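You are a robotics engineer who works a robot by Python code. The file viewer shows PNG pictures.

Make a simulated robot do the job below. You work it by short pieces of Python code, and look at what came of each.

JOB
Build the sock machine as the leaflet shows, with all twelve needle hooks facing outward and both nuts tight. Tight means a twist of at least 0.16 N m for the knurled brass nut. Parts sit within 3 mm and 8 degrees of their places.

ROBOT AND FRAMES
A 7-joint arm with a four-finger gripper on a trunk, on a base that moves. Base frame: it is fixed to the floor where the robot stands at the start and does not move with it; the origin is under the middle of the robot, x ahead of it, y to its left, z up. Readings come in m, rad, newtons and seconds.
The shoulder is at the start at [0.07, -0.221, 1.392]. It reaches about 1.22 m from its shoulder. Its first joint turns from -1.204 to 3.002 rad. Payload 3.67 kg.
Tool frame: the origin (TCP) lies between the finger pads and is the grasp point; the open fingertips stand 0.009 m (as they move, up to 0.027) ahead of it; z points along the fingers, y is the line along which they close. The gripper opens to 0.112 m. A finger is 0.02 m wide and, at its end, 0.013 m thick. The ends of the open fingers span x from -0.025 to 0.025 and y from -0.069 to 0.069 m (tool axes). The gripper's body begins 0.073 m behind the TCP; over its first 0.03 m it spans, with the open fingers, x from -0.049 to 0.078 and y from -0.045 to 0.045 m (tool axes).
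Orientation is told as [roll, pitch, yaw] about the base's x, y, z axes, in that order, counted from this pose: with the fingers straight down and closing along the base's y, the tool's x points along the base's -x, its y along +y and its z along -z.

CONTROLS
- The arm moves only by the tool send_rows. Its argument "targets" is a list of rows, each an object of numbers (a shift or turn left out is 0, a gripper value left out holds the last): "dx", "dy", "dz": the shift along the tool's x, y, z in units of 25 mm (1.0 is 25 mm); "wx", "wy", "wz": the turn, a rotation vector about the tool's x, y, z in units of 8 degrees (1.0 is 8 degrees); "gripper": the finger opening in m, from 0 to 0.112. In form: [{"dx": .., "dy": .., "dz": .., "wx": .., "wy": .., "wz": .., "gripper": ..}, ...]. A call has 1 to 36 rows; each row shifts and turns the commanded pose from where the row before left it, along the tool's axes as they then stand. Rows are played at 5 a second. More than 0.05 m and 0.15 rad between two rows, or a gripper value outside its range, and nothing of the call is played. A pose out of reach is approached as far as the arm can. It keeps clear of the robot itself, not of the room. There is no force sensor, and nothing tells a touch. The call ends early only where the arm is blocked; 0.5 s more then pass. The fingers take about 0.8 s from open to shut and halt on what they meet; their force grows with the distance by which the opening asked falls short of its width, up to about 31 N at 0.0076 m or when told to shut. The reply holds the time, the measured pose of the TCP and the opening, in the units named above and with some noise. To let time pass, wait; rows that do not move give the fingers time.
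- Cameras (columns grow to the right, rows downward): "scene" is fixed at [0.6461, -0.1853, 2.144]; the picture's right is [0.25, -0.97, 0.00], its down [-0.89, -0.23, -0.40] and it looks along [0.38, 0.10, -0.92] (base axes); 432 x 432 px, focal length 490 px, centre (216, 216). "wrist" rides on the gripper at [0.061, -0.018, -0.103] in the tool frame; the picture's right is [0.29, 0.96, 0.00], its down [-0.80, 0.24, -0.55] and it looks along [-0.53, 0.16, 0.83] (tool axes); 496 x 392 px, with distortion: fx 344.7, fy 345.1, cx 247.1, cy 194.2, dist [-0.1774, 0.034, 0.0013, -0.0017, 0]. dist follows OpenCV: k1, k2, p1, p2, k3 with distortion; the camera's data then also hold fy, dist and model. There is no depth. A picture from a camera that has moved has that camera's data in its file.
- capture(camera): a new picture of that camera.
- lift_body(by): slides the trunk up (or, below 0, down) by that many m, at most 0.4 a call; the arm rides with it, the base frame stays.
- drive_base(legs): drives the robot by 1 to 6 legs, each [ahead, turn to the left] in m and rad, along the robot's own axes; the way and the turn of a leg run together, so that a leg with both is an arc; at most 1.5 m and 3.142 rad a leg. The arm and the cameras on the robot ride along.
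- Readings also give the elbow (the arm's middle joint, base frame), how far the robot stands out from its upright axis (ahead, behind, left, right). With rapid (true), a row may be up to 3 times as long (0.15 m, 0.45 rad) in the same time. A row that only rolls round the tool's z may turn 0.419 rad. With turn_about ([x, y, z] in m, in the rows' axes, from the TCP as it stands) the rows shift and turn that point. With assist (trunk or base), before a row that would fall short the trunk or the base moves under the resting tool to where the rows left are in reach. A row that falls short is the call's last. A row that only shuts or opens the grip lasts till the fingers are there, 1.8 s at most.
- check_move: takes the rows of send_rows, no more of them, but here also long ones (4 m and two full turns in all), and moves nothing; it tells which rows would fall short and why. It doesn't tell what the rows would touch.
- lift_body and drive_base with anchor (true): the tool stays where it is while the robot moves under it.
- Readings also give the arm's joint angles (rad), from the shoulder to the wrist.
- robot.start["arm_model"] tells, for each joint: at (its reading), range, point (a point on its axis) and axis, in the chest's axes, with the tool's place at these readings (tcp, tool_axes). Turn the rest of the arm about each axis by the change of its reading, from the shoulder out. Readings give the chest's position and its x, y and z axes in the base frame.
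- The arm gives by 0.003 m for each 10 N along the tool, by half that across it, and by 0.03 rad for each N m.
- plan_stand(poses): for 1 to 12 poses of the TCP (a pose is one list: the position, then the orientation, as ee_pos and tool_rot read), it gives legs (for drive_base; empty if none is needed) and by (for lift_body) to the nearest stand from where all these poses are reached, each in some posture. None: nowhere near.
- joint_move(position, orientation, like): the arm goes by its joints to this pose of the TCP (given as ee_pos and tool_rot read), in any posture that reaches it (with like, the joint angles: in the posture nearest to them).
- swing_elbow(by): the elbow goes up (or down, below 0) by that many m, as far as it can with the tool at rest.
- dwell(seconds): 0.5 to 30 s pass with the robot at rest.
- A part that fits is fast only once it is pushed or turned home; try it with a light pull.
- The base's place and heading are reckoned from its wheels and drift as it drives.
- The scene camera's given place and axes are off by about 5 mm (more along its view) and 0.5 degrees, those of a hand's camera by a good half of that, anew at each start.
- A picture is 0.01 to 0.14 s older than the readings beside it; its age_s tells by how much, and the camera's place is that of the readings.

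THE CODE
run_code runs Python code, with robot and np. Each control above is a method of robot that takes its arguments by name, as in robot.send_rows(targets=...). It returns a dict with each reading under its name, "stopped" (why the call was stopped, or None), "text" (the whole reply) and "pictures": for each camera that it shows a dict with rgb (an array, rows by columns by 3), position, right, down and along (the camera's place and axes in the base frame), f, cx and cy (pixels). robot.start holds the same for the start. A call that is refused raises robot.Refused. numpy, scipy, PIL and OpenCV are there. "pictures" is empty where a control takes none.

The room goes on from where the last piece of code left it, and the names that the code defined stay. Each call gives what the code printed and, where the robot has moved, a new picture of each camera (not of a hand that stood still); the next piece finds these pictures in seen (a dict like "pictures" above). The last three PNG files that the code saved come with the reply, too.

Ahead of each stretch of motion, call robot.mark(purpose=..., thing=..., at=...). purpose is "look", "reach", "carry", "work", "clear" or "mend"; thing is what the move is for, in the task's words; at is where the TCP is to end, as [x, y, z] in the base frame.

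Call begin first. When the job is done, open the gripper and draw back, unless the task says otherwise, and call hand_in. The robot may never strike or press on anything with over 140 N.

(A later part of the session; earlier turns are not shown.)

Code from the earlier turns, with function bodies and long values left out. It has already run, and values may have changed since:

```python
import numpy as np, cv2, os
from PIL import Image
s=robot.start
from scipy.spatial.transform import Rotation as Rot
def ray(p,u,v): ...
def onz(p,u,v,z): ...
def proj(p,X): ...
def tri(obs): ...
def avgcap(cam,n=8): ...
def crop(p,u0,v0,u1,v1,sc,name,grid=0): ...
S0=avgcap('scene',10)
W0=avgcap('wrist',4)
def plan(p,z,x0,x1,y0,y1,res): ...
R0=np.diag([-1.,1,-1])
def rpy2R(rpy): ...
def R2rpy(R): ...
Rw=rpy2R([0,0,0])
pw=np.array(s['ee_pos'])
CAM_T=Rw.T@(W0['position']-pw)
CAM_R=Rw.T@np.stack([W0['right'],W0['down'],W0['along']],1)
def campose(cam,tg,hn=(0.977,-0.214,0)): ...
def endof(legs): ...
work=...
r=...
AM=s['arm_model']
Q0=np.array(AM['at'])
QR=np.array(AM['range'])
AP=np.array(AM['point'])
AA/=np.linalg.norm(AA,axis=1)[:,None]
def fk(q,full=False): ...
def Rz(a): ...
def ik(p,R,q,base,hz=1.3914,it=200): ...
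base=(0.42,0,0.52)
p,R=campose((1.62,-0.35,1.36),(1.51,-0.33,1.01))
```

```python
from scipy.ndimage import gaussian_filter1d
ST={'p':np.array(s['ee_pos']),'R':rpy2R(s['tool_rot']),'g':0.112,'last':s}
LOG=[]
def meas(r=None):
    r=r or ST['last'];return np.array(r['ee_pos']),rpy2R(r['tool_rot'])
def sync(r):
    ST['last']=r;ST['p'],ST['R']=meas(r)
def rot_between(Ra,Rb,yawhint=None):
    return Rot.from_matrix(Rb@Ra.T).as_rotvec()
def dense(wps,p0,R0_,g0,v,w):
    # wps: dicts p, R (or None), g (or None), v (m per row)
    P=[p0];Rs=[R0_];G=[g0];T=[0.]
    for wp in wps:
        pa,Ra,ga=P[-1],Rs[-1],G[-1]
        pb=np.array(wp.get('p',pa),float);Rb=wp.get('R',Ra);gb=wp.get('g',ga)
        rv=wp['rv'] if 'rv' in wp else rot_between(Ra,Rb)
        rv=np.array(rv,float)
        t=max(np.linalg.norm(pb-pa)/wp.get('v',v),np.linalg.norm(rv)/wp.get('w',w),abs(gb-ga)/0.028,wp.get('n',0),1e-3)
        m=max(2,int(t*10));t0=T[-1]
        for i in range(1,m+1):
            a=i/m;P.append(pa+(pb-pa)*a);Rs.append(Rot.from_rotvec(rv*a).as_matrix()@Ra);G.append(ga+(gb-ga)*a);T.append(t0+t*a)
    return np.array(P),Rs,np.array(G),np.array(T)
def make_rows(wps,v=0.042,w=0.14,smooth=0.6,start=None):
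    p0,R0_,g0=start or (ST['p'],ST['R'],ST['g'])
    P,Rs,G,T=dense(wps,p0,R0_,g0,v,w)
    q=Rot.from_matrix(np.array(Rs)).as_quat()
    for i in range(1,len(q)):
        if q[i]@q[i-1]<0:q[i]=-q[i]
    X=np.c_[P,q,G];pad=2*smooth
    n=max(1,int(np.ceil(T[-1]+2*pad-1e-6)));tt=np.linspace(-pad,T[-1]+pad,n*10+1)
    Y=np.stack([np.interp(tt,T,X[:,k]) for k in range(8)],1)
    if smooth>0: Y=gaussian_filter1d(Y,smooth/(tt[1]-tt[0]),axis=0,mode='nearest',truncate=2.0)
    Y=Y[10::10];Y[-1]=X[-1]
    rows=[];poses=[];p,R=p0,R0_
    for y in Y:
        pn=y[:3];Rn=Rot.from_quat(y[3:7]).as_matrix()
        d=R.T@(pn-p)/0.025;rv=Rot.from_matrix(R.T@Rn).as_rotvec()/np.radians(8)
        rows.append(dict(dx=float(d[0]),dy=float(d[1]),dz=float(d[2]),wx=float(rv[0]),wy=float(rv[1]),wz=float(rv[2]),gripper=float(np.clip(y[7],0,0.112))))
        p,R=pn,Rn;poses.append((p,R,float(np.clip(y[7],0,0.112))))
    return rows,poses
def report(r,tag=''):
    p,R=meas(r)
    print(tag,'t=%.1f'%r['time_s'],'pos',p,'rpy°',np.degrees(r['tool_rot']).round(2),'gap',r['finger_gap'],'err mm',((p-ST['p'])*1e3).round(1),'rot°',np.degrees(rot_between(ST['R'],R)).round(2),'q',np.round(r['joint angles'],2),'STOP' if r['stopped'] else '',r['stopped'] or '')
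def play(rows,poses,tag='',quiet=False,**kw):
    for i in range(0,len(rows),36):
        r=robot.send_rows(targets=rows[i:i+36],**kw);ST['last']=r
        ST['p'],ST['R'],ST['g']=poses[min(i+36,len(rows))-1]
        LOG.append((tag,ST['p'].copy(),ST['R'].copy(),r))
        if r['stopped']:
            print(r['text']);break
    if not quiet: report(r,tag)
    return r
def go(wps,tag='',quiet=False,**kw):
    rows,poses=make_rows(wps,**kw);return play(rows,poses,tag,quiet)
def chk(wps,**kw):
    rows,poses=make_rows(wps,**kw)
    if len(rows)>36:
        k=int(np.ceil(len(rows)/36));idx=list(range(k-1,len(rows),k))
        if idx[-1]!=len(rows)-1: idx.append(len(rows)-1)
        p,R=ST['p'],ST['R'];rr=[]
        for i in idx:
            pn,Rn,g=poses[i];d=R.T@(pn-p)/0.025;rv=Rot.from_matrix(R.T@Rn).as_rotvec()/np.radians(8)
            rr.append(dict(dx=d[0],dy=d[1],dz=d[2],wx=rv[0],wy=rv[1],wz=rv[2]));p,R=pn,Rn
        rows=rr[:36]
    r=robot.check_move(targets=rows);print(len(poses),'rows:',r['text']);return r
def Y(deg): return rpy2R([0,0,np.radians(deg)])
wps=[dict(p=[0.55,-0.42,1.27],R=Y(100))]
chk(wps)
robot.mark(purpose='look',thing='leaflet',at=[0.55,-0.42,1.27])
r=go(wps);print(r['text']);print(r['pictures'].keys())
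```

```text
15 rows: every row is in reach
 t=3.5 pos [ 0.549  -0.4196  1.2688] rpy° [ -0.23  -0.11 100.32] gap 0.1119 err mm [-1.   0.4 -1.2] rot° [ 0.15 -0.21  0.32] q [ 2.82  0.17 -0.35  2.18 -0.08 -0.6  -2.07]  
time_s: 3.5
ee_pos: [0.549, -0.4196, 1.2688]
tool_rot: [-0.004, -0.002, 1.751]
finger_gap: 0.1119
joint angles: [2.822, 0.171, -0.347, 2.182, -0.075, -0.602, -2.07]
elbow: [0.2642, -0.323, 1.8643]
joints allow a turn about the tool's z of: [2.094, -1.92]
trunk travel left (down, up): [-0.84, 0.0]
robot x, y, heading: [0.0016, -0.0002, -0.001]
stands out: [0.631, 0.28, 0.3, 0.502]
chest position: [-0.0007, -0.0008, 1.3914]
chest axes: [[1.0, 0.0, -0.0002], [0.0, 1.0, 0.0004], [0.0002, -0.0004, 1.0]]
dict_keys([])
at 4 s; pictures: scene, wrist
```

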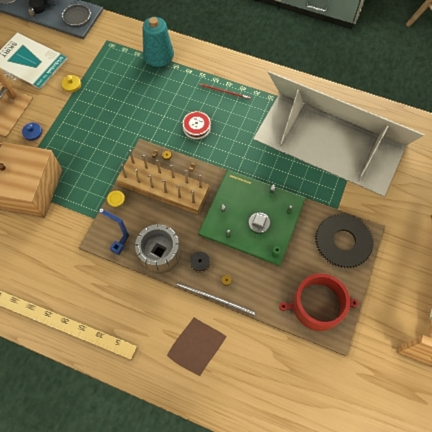

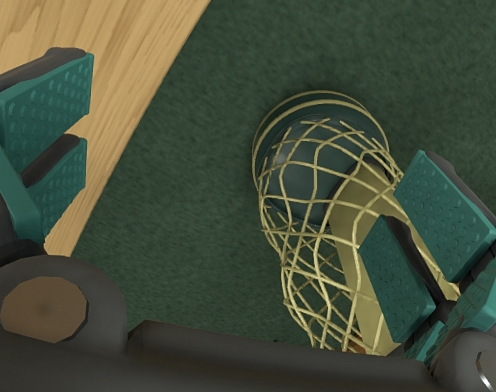

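```python
S0=avgcap('scene',30)
W1=avgcap('wrist',4)
def circ(c,r,z,n=90): a=np.linspace(0,2*np.pi,n);return np.stack([c[0]+r*np.cos(a),c[1]+r*np.sin(a),np.full(n,z)],1)
def overlay(p,curves,box=None,sc=2.5,name='a.png',grid=0):
    h,w=p['rgb'].shape[:2];box=box or (0,0,w,h)
    o=crop(p,*box,sc,None,grid);cols=[(255,0,0),(0,255,0),(0,255,255),(255,0,255),(255,255,0),(255,255,255)]
    for i,c in enumerate(curves):
        c=np.atleast_2d(c);uv=(proj(p,c)-box[:2])*sc
        if len(c)==1: cv2.drawMarker(o,tuple(np.round(uv[0]).astype(int)),cols[i%6],cv2.MARKER_CROSS,12,1)
        else: cv2.polylines(o,[np.round(np.clip(uv,-1e4,1e4)*16).astype(np.int32)],False,cols[i%6],1,cv2.LINE_AA,4)
    if name: Image.fromarray(o).save(name)
    return o
overlay(W1,[circ((0,0),0.3,0.05),circ((0,0),0.2,0.89),circ((0,0),0.15,0.89),circ((0,0),0.2,0.7),np.array([[0.7071,0.39,.89],[0.6363,-0.1805,.89],[0.6,-0.47,.89]])])
print(onz(W1,210,2,.885),onz(W1,72,255,.885))
```

```text
[ 0.6109 -0.431   0.885 ] [0.6837 0.111  0.885 ]
at 4 s; pictures: a.png
```

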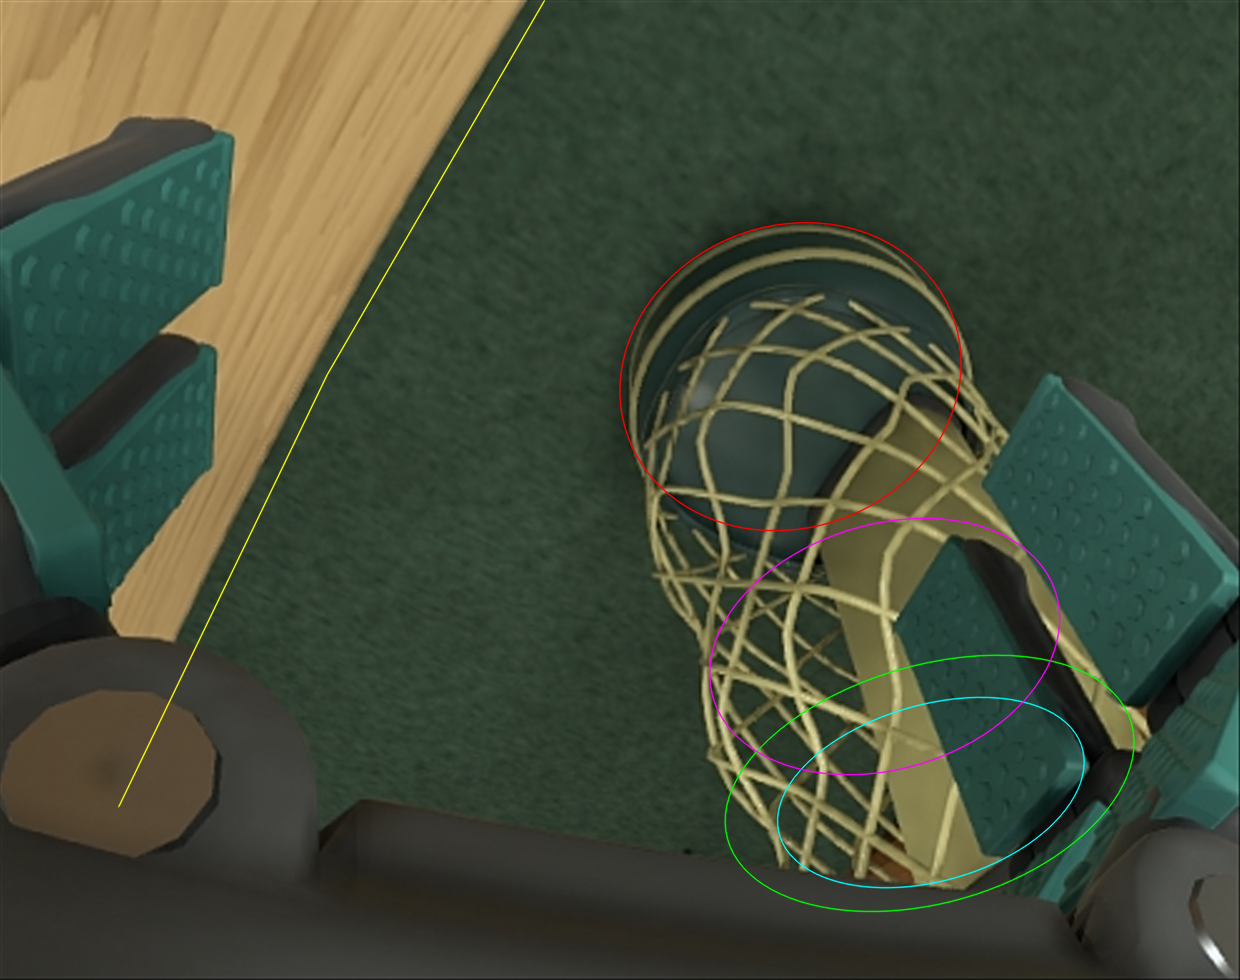

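```python
robot.mark(purpose='look',thing='leaflet',at=[1.10,-0.06,1.27])
r=robot.drive_base(legs=[[0.30,0.0],[0.115,0.52]]);print(r['text']);sync(r)
```

```text
time_s: 7.7
ee_pos: [1.0921, -0.0734, 1.2706]
tool_rot: [0.0, 0.0, 2.249]
finger_gap: 0.1119
joint angles: [2.82, 0.169, -0.347, 2.182, -0.077, -0.604, -2.066]
elbow: [0.7945, -0.1247, 1.8662]
trunk travel left (down, up): [-0.84, 0.0]
robot x, y, heading: [0.4093, 0.0309, 0.503]
stands out: [0.63, 0.28, 0.3, 0.503]
chest position: [0.4082, 0.0296, 1.3909]
chest axes: [[0.8762, 0.482, 0.0004], [-0.482, 0.8762, 0.0008], [0.0001, -0.0009, 1.0]]
at 8 s; pictures: scene, wrist
```

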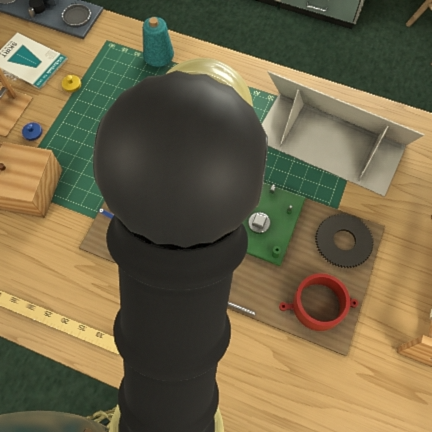

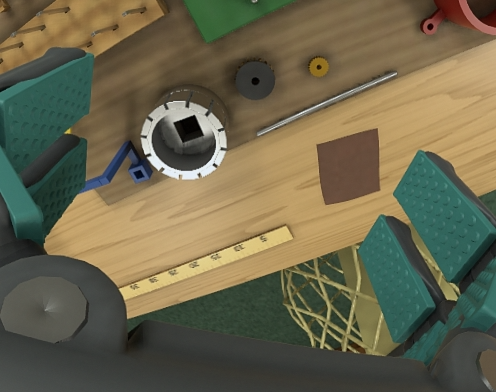

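```python
DB={}
def snap(name,n=4):
    p=avgcap('wrist',n);p['cmd']=(ST['p'].copy(),ST['R'].copy());p['meas']=meas();p['gap']=ST['last']['finger_gap'];p['q']=ST['last']['joint angles'];DB[name]=p;return p
snap('v0')
pL,RL=campose((1.61,-0.30,1.34),(1.51,-0.30,1.01))
RL=Rz(np.radians(-5))@RL
print(pL,np.degrees(R2rpy(RL)))
wps=[dict(p=[1.33,-0.18,1.27],R=Y(140)),dict(p=pL,R=RL)]
chk(wps)
```

```text
[ 1.5795 -0.3009  1.2228] [ -1.6466  17.4272 147.1817]
16 rows: every row is in reach
at 8 s; pictures: scene, wrist
```

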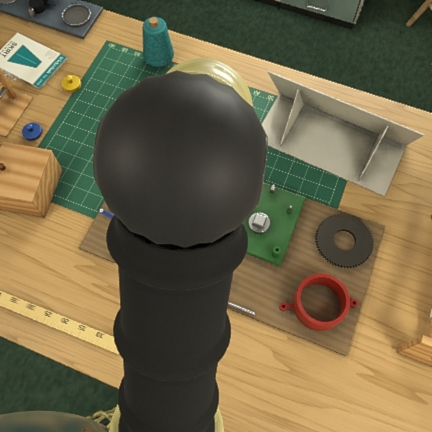

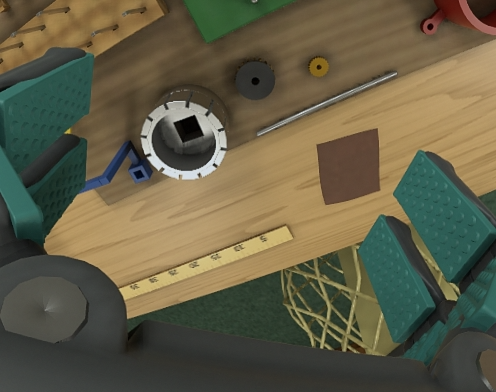

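```python
robot.mark(purpose='look',thing='leaflet',at=[float(x) for x in pL])
go([dict(p=[1.36,-0.19,1.26],R=Y(140))]);p=snap('v1')
crop(p,0,0,496,392,2.5,'a.png',50)
```

```text
t=10.2 pos [ 1.3604 -0.1899  1.2599] rpy° [ -0.11  -0.17 139.92] gap 0.1119 err mm [ 0.4  0.1 -0.1] rot° [ 0.2   0.06 -0.08] q [ 2.52  0.48 -0.33  1.47 -0.21 -0.93 -2.37]
at 10 s; pictures: scene, wrist, a.png
```

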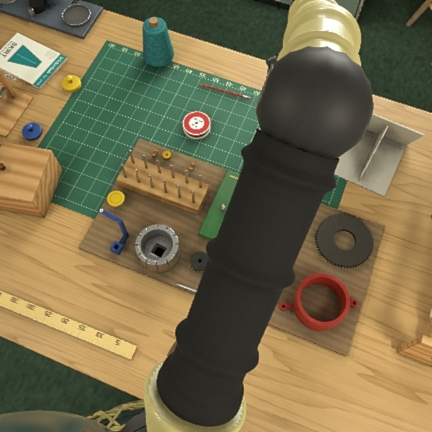

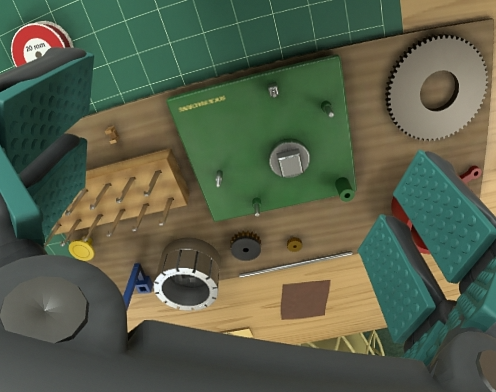

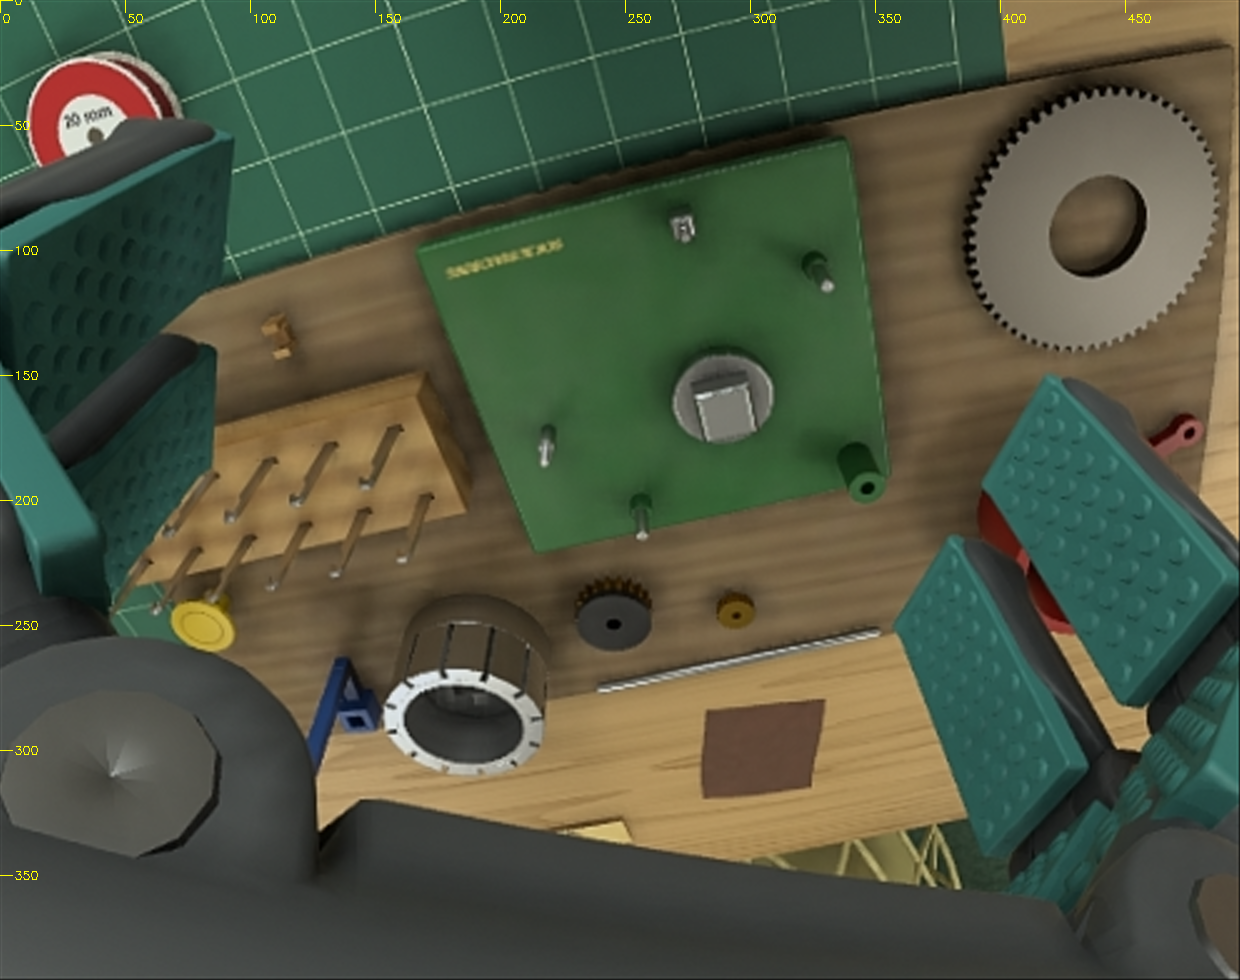

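```python
go([dict(p=[1.52,-0.27,1.255],R=Rot.from_rotvec(0.7*rot_between(Y(140),RL)).as_matrix()@Y(140)),dict(p=pL,R=RL)]);p=snap('L1',12)
crop(p,0,0,496,392,2.5,'a.png',50)
```

```text
t=13.1 pos [ 1.58   -0.299   1.2207] rpy° [ -1.32  17.25 147.31] gap 0.1119 err mm [ 0.5  1.9 -2.1] rot° [-0.17  0.32  0.03] q [ 2.08  0.63 -0.19  0.77 -0.26 -0.94 -2.6 ]
at 13 s; pictures: scene, wrist, a.png
```

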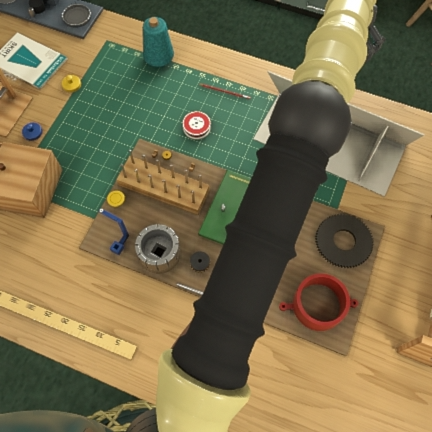

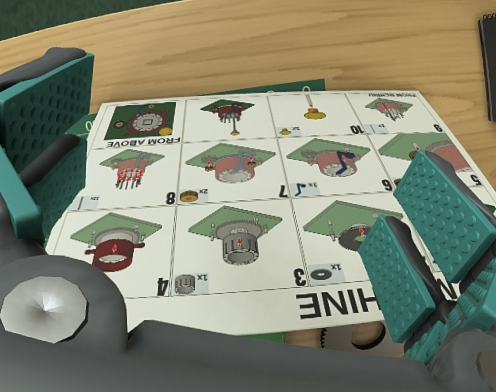

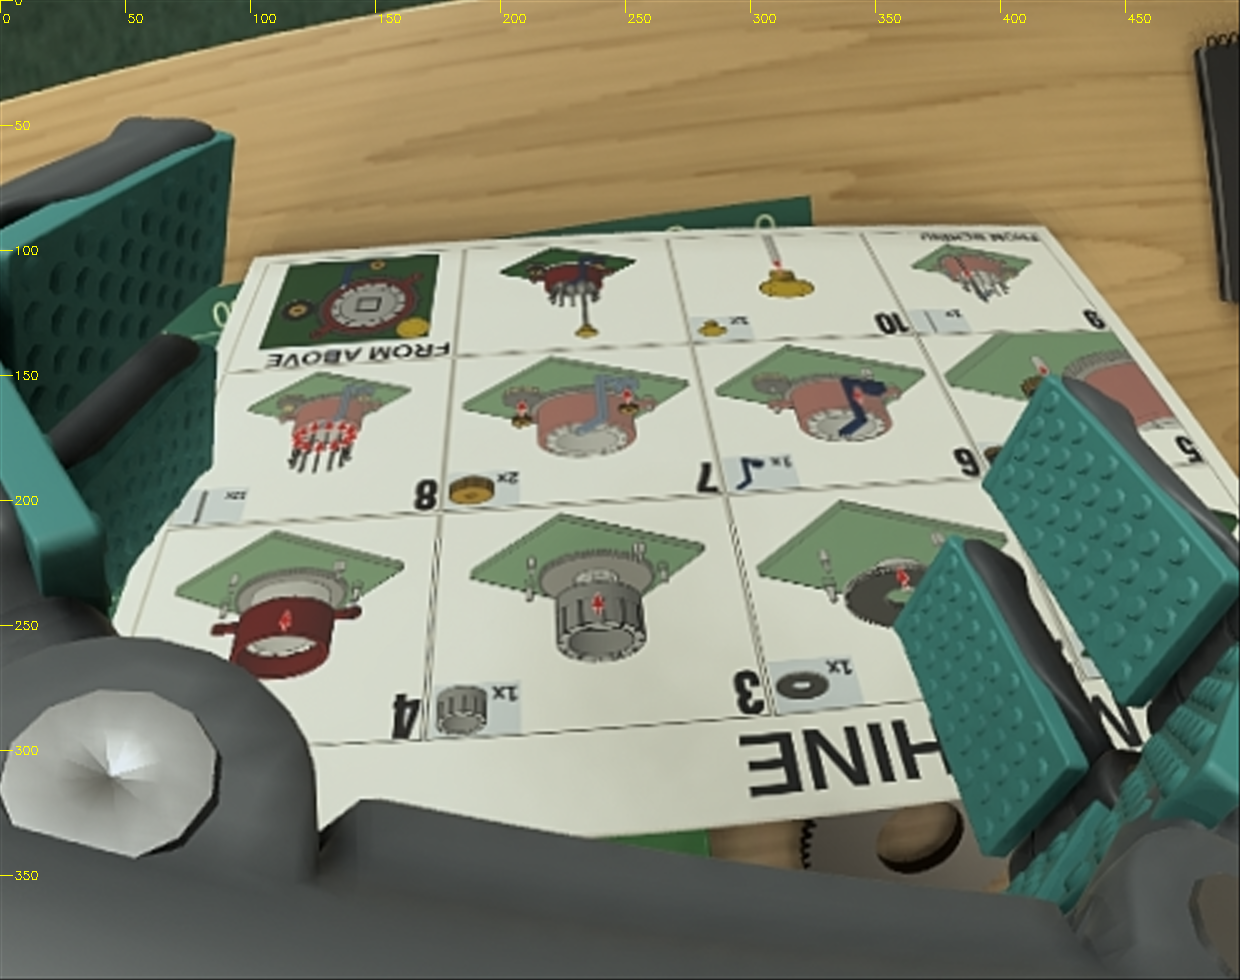

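```python
p=DB['L1']
# fit sheet plane: corners bottom at z~0.895
BL=onz(p,1043/2.5,226/2.5,0.895);BR=onz(p,253/2.5,258/2.5,0.895);print(BL,BR,np.linalg.norm(BL-BR))
ex=(BR-BL)/np.linalg.norm(BR-BL);hb=np.cross([0,0,1.],ex);print(hb)
def onplane(p,u,v,P0,n):
    o,d=ray(p,u,v);return o+d*((P0-o)@n)/(d@n)
for lean in (20,24,28,32,36):
    ey=np.array([0,0,np.cos(np.radians(lean))])+hb*np.sin(np.radians(lean));n=np.cross(ex,ey)
    L=[onplane(p,u/2.5,v/2.5,BL,n)-BL for u,v in [(465,250),(424,738),(862,233),(668,240),(772,716),(600,836)]]
    print(lean,[(round(l@ex,4),round(l@ey,4)) for l in L])
```

```text
[ 1.5489 -0.5544  0.895 ] [ 1.6473 -0.1489  0.895 ] 0.4173491515239418
[-0.9718  0.2358  0.    ]
20 [(np.float64(0.3078), np.float64(0.0119)), (np.float64(0.2973), np.float64(0.2987)), (np.float64(0.1081), np.float64(0.0102)), (np.float64(0.2082), np.float64(0.0126)), (np.float64(0.2206), np.float64(0.2995)), (np.float64(0.2603), np.float64(0.3254))]
24 [(np.float64(0.308), np.float64(0.0101)), (np.float64(0.302), np.float64(0.2842)), (np.float64(0.1075), np.float64(0.0086)), (np.float64(0.2079), np.float64(0.0107)), (np.float64(0.2154), np.float64(0.2851)), (np.float64(0.2602), np.float64(0.3133))]
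28 [(np.float64(0.3081), np.float64(0.0088)), (np.float64(0.3063), np.float64(0.2723)), (np.float64(0.1071), np.float64(0.0075)), (np.float64(0.2077), np.float64(0.0093)), (np.float64(0.2107), np.float64(0.2733)), (np.float64(0.2602), np.float64(0.3034))]
32 [(np.float64(0.3083), np.float64(0.0078)), (np.float64(0.3103), np.float64(0.2626)), (np.float64(0.1068), np.float64(0.0067)), (np.float64(0.2076), np.float64(0.0083)), (np.float64(0.2063), np.float64(0.2636)), (np.float64(0.2601), np.float64(0.2955))]
36 [(np.float64(0.3084), np.float64(0.0071)), (np.float64(0.314), np.float64(0.2547)), (np.float64(0.1065), np.float64(0.006)), (np.float64(0.2075), np.float64(0.0075)), (np.float64(0.2022), np.float64(0.2558)), (np.float64(0.2601), np.float64(0.2894))]
at 13 s; pictures: none, as the robot has not moved
```

```python
ey=np.array([0,0,np.cos(np.radians(30))])+hb*np.sin(np.radians(30))
def sheet(p,a0=-0.01,a1=0.43,b0=-0.01,b1=0.31,res=0.0003):
    A,B=np.meshgrid(np.arange(a0,a1,res),np.arange(b1,b0,-res))
    P=BL+A.reshape(-1,1)*ex+B.reshape(-1,1)*ey
    uv=proj(p,P).reshape(*A.shape,2).astype(np.float32)
    return cv2.remap(p['rgb'],uv[...,0],uv[...,1],cv2.INTER_LANCZOS4)
Image.fromarray(sheet(p)).save('a.png')
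for cam,tg in [((1.58,-0.45,1.27),BL+0.09*ex+0.15*ey),((1.60,-0.45,1.24),BL+0.09*ex+0.14*ey),((1.66,-0.25,1.18),BL+0.31*ex+0.06*ey),((1.64,-0.25,1.2),BL+0.31*ex+0.06*ey)]:
    pp,RR=campose(cam,tg);RR=Rz(np.radians(-3))@RR
    n=np.cross(ex,ey);print(pp,np.degrees(R2rpy(RR)),'dist to sheet',(pp-BL)@n,'wrist dist',np.linalg.norm(pp-0.2215*RR[:,2]-[0.576,-0.13,1.391]))
    chk([dict(p=pp,R=RR)])
```

```text
[ 1.5459 -0.4506  1.1538] [ -0.9407  15.7393 149.4478] dist to sheet 0.10567783479284067 wrist dist 0.962328146182031
7 rows: every row is in reach
[ 1.5559 -0.4511  1.1272] [  1.4896  11.3614 150.4627] dist to sheet 0.10095615969481025 wrist dist 0.9907689710942499
7 rows: every row is in reach
[ 1.6311 -0.249   1.0624] [ -2.8348  17.6955 148.5276] dist to sheet 0.09056681080702217 wrist dist 1.00336054806776
7 rows: every row is in reach
[ 1.6226 -0.2491  1.0802] [ -5.5821  22.5724 147.3297] dist to sheet 0.09227341047480579 wrist dist 0.9739628036950437
7 rows: every row is in reach
at 13 s; pictures: scene, wrist, a.png
```

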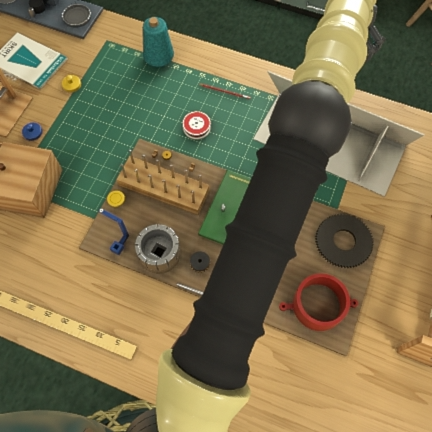

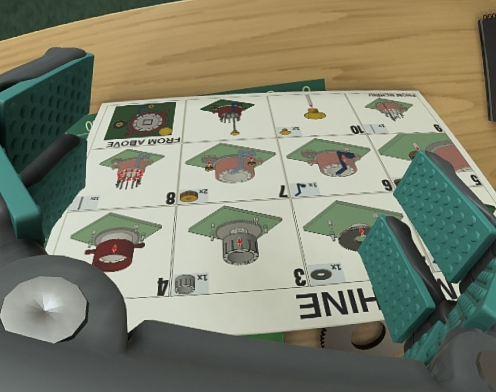

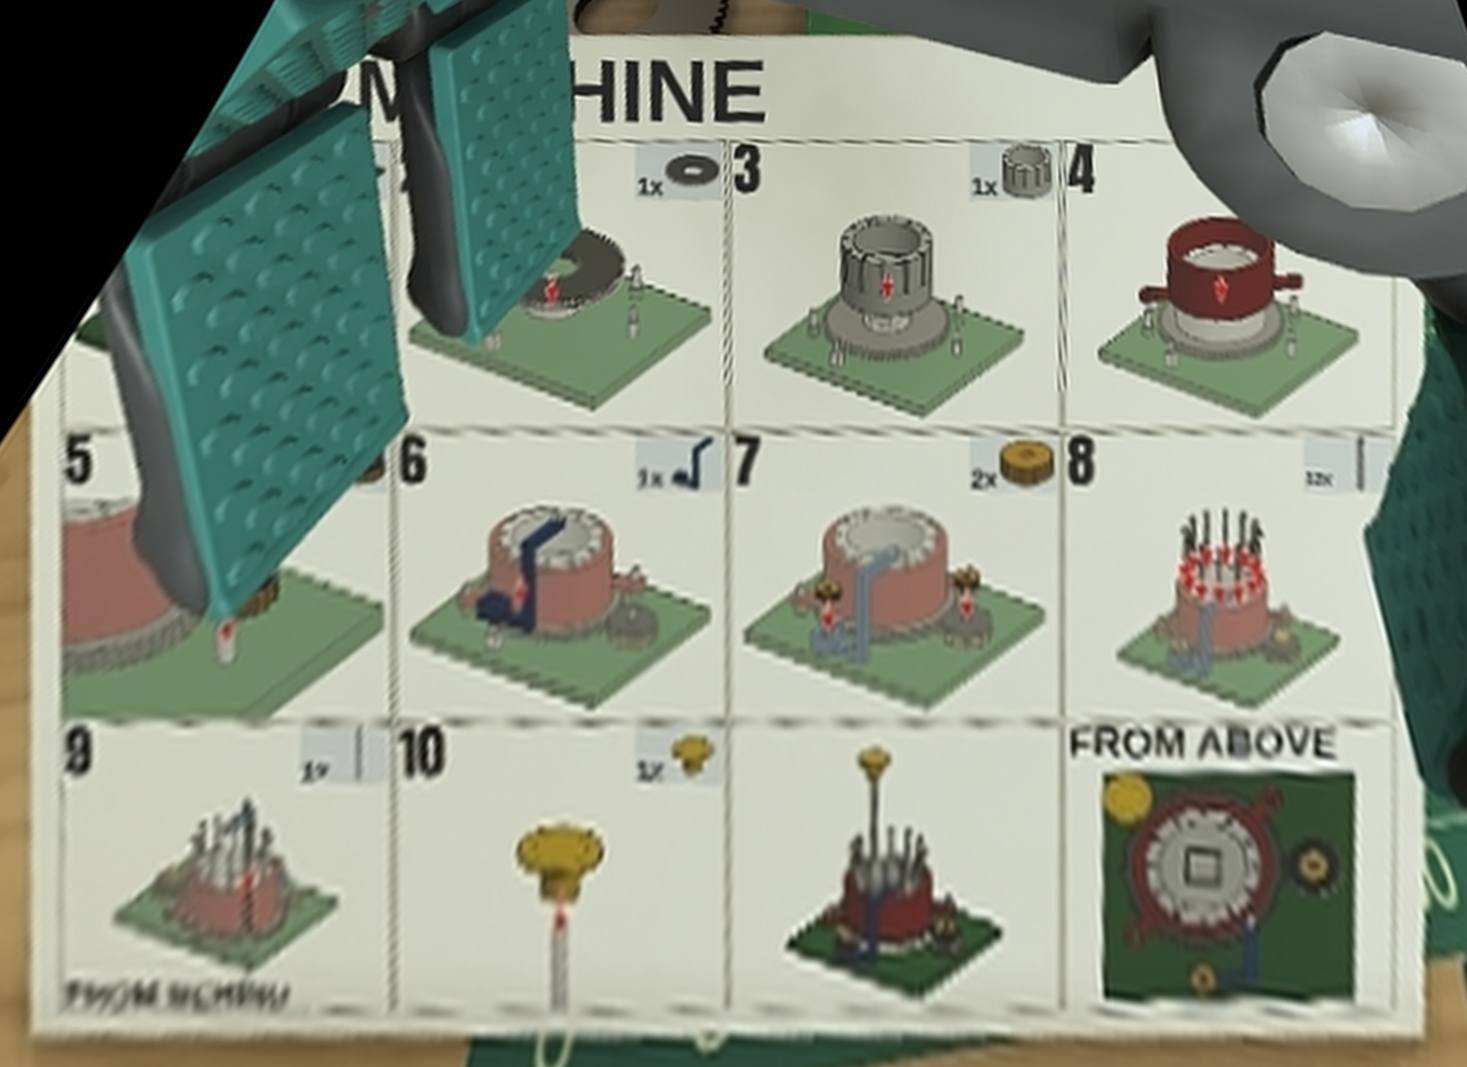

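```python
pp,RR=campose((1.595,-0.45,1.265),BL+0.10*ex+0.16*ey);RR=Rz(np.radians(-1))@RR
print(pp,np.degrees(R2rpy(RR)));chk([dict(p=pp,R=RR)])
robot.mark(purpose='look',thing='leaflet',at=[float(x) for x in pp])
go([dict(p=pp,R=RR)]);p=snap('L2',12)
Image.fromarray(sheet(p,-0.01,0.32,res=0.00025)).save('a.png')
```

```text
[ 1.5514 -0.4453  1.1521] [ -0.8908  10.3894 150.9328]
7 rows: every row is in reach
 t=14.9 pos [ 1.5566 -0.4517  1.1473] rpy° [ -1.09  10.43 150.63] gap 0.1119 err mm [ 5.2 -6.4 -4.8] rot° [ 0.15 -0.13 -0.27] q [ 2.    0.81 -0.12  0.65 -0.26 -1.04 -2.84]
at 15 s; pictures: scene, wrist, a.png
```

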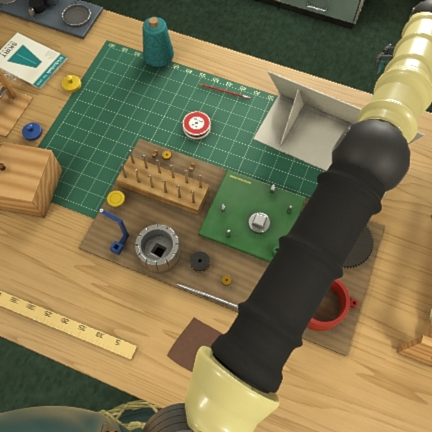

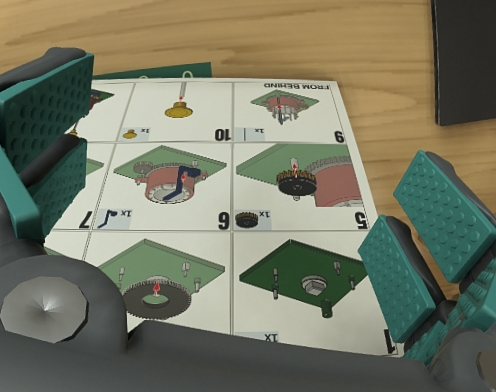

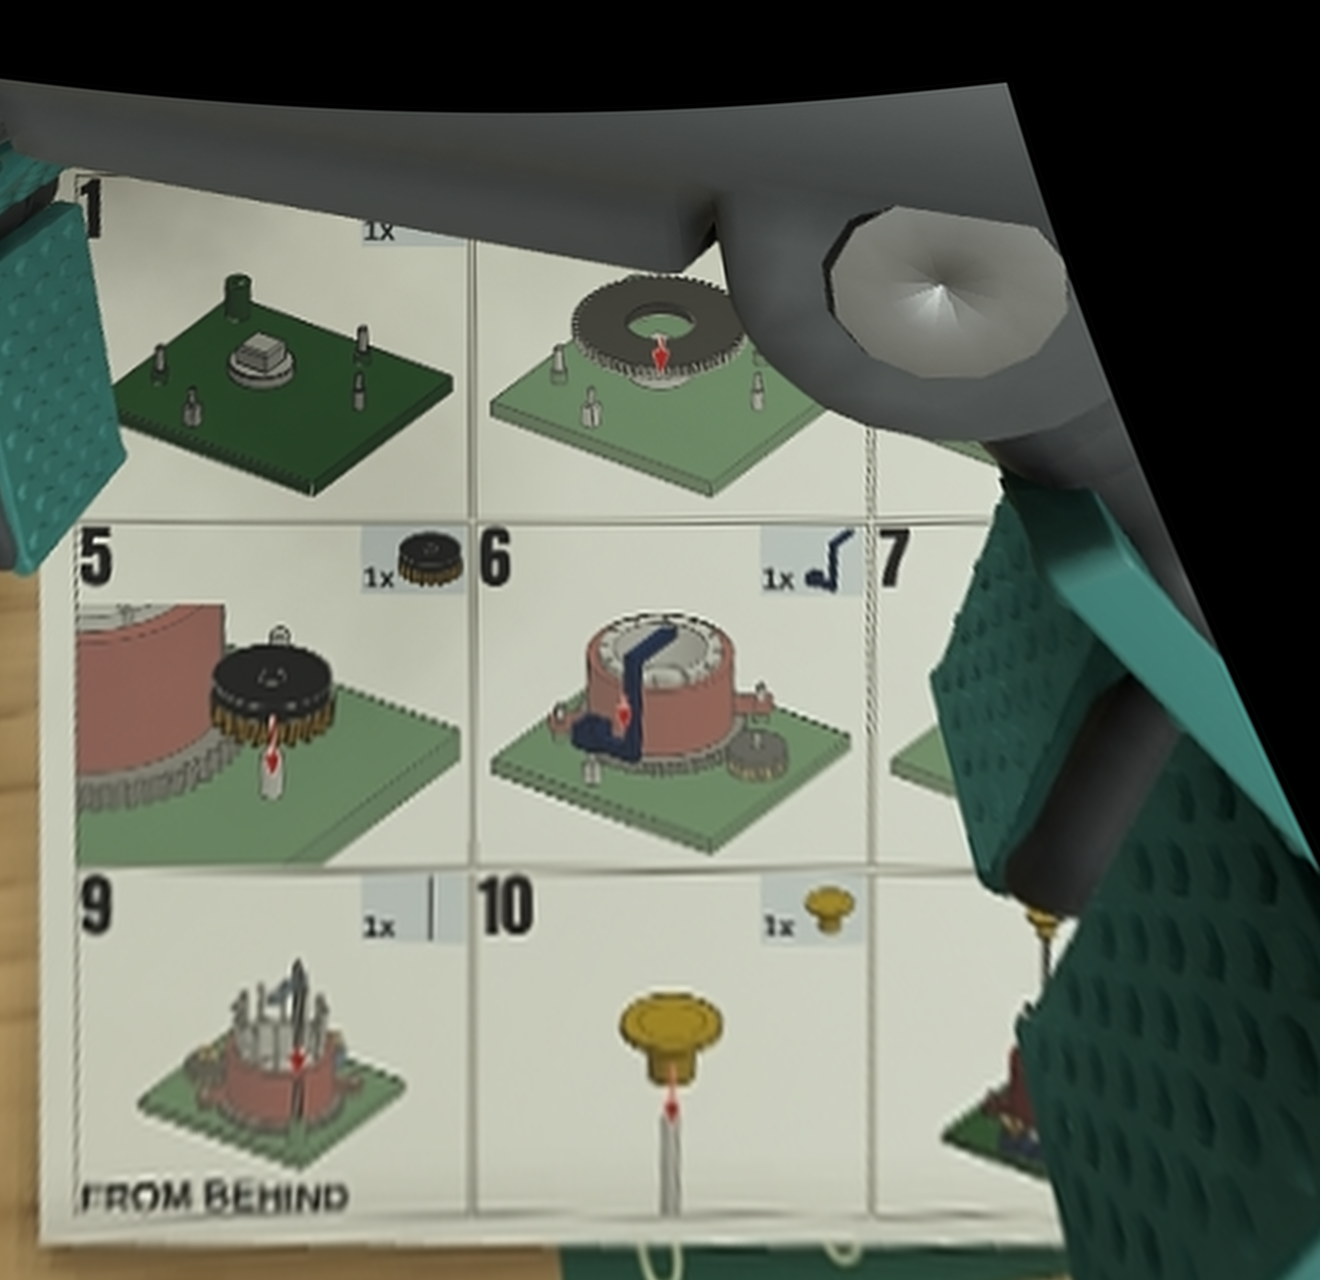

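```python
def camR(p): return np.stack([p['right'],p['down'],p['along']],1)
def tcp_of(p):
    R=camR(p)@CAM_R.T;return p['position']-R@CAM_T,R
print(ST['last']['text'])
for k in DB:
    t,R=tcp_of(DB[k]);print(k,((t-DB[k]['cmd'][0])*1e3).round(1),((DB[k]['meas'][0]-DB[k]['cmd'][0])*1e3).round(1),np.degrees(rot_between(DB[k]['cmd'][1],R)).round(2))
for i in range(6):
    p=robot.capture(camera='wrist')['pictures']['wrist'];t,R=tcp_of(p);print(((t-ST['p'])*1e3).round(2),np.degrees(rot_between(ST['R'],R)).round(3),p['age_s'],p['position'])
print(os.listdir('pics')[-5:])
```

```text
time_s: 14.9
ee_pos: [1.5566, -0.4517, 1.1473]
tool_rot: [-0.019, 0.182, 2.629]
finger_gap: 0.1119
joint angles: [2.002, 0.81, -0.122, 0.646, -0.258, -1.038, -2.838]
elbow: [1.0539, -0.3021, 1.5081]
joints allow a turn about the tool's z of: [6.109, -0.175]
trunk travel left (down, up): [-0.84, 0.0]
robot x, y, heading: [0.409, 0.0307, 0.503]
stands out: [0.847, 0.28, 0.3, 1.035]
chest position: [0.4223, 0.0049, 1.3938]
chest axes: [[0.8763, 0.4819, -0.0003], [-0.4817, 0.8761, 0.0205], [0.0102, -0.0178, 0.9998]]
v0 [ 1.4  1.1 -1.1] [0. 0. 0.] [ 0.01 -0.04  0.08]
v1 [ 1.6  1.2 -2.1] [ 0.4  0.1 -0.1] [0.05 0.13 0.03]
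L1 [ 1.7  0.5 -1.2] [ 0.5  1.9 -2.1] [-0.23  0.19  0.12]
L2 [ 6.4 -6.4 -5.8] [ 5.2 -6.4 -4.8] [ 0.07 -0.19 -0.14]
[ 6.37 -6.39 -5.84] [ 0.071 -0.185 -0.142] 0.028 [ 1.6009 -0.4574  1.2593]
[ 6.37 -6.39 -5.84] [ 0.071 -0.185 -0.142] 0.028 [ 1.6009 -0.4574  1.2593]
[ 6.37 -6.39 -5.84] [ 0.071 -0.185 -0.142] 0.028 [ 1.6009 -0.4574  1.2593]
[ 6.37 -6.39 -5.84] [ 0.071 -0.185 -0.142] 0.028 [ 1.6009 -0.4574  1.2593]
[ 6.37 -6.39 -5.84] [ 0.071 -0.185 -0.142] 0.028 [ 1.6009 -0.4574  1.2593]
[ 6.37 -6.39 -5.84] [ 0.071 -0.185 -0.142] 0.028 [ 1.6009 -0.4574  1.2593]
['001_scene.json', '129_wrist.json', '099_wrist.json', '013_wrist.json', '093_wrist.png']
at 15 s; pictures: none, as the robot has not moved
```

```python
for tag,p_,R_,r in LOG: print(r['time_s'],r['chest position'],r['chest axes'][2],r['ee_pos'])
a=robot.capture(camera='wrist')['pictures']['wrist']['rgb'].astype(float);b=robot.capture(camera='wrist')['pictures']['wrist']['rgb'].astype(float)
print(np.std(a-b))
print(seen['wrist']['position'],DB['L2']['position'])
p=DB['L1'];Image.fromarray(sheet(p,0.2,0.42,0.0,0.18,res=0.00016)).save('a.png')
```

```text
3.5 [-0.0007, -0.0008, 1.3914] [0.0002, -0.0004, 1.0] [0.549, -0.4196, 1.2688]
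10.2 [0.4078, 0.0299, 1.393] [0.0, -0.0001, 1.0] [1.3604, -0.1899, 1.2599]
13.1 [0.4077, 0.0301, 1.3923] [0.0008, -0.0006, 1.0] [1.58, -0.299, 1.2207]
14.9 [0.4223, 0.0049, 1.3938] [0.0102, -0.0178, 0.9998] [1.5566, -0.4517, 1.1473]
3.0025827757581776
[ 1.6009 -0.4574  1.2593] [ 1.6009 -0.4574  1.2593]
at 15 s; pictures: a.png
```

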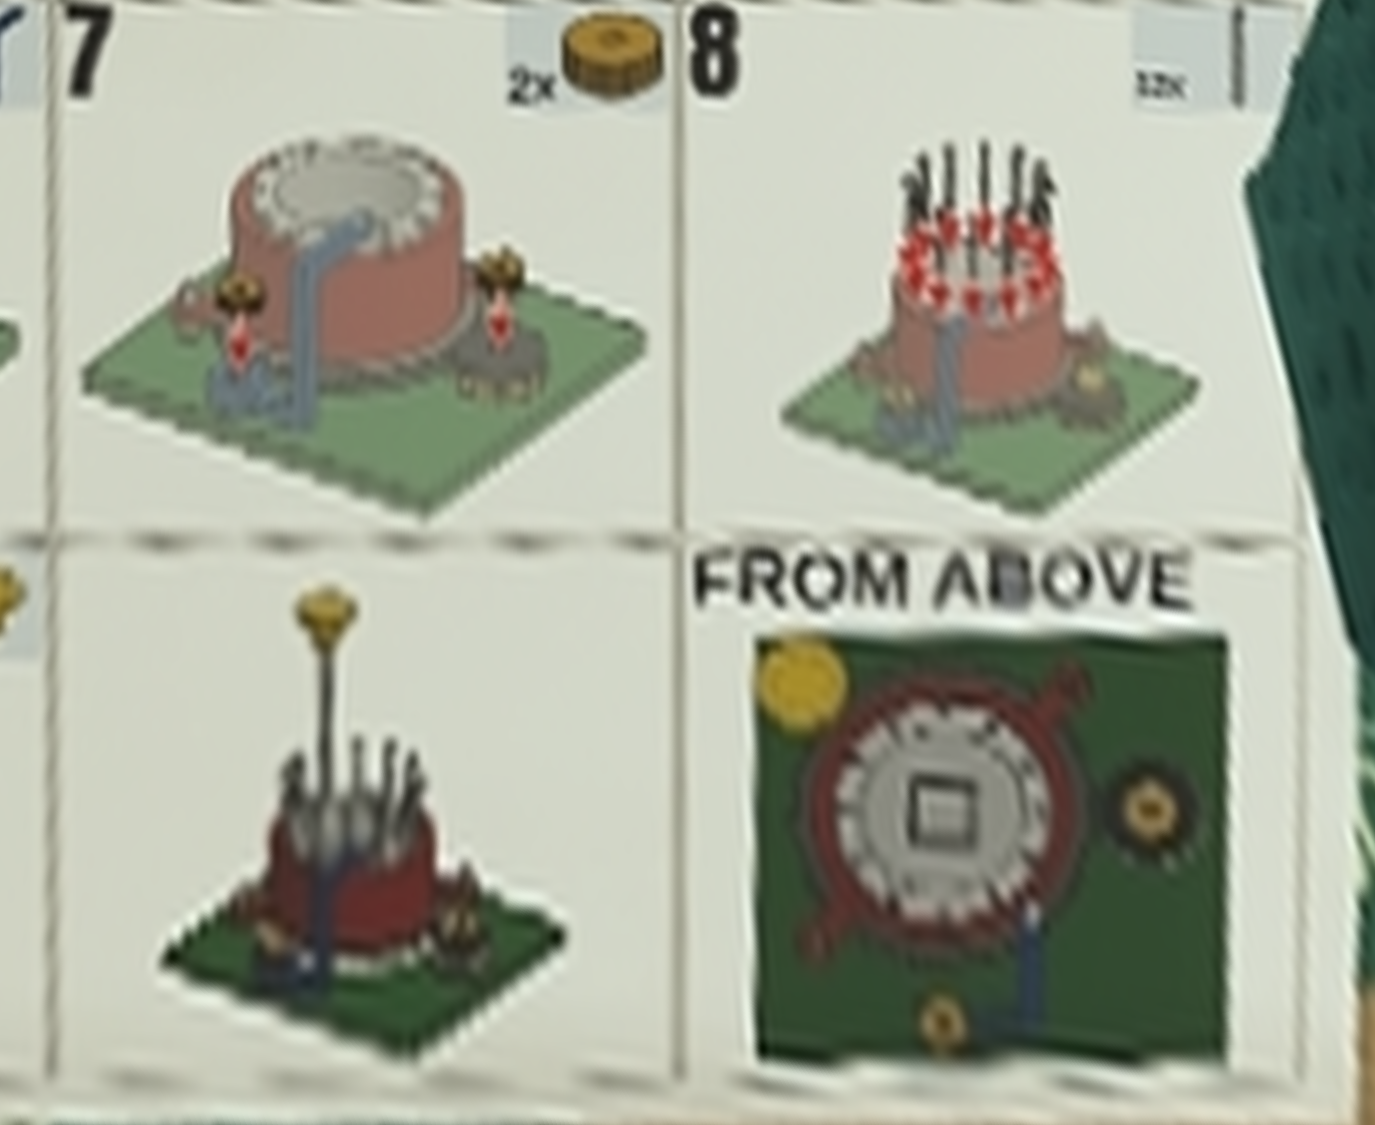

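```python
CAM_T=np.array([0.061,-0.018,-0.103])
crop(DB['v1'],200,50,370,230,7,'a.png',10)
crop(DB['v1'],376,20,496,150,7,'b.png',10)
crop(DB['v0'],80,30,410,200,4,'c.png',20)
```

```text
at 15 s; pictures: a.png, b.png, c.png
```

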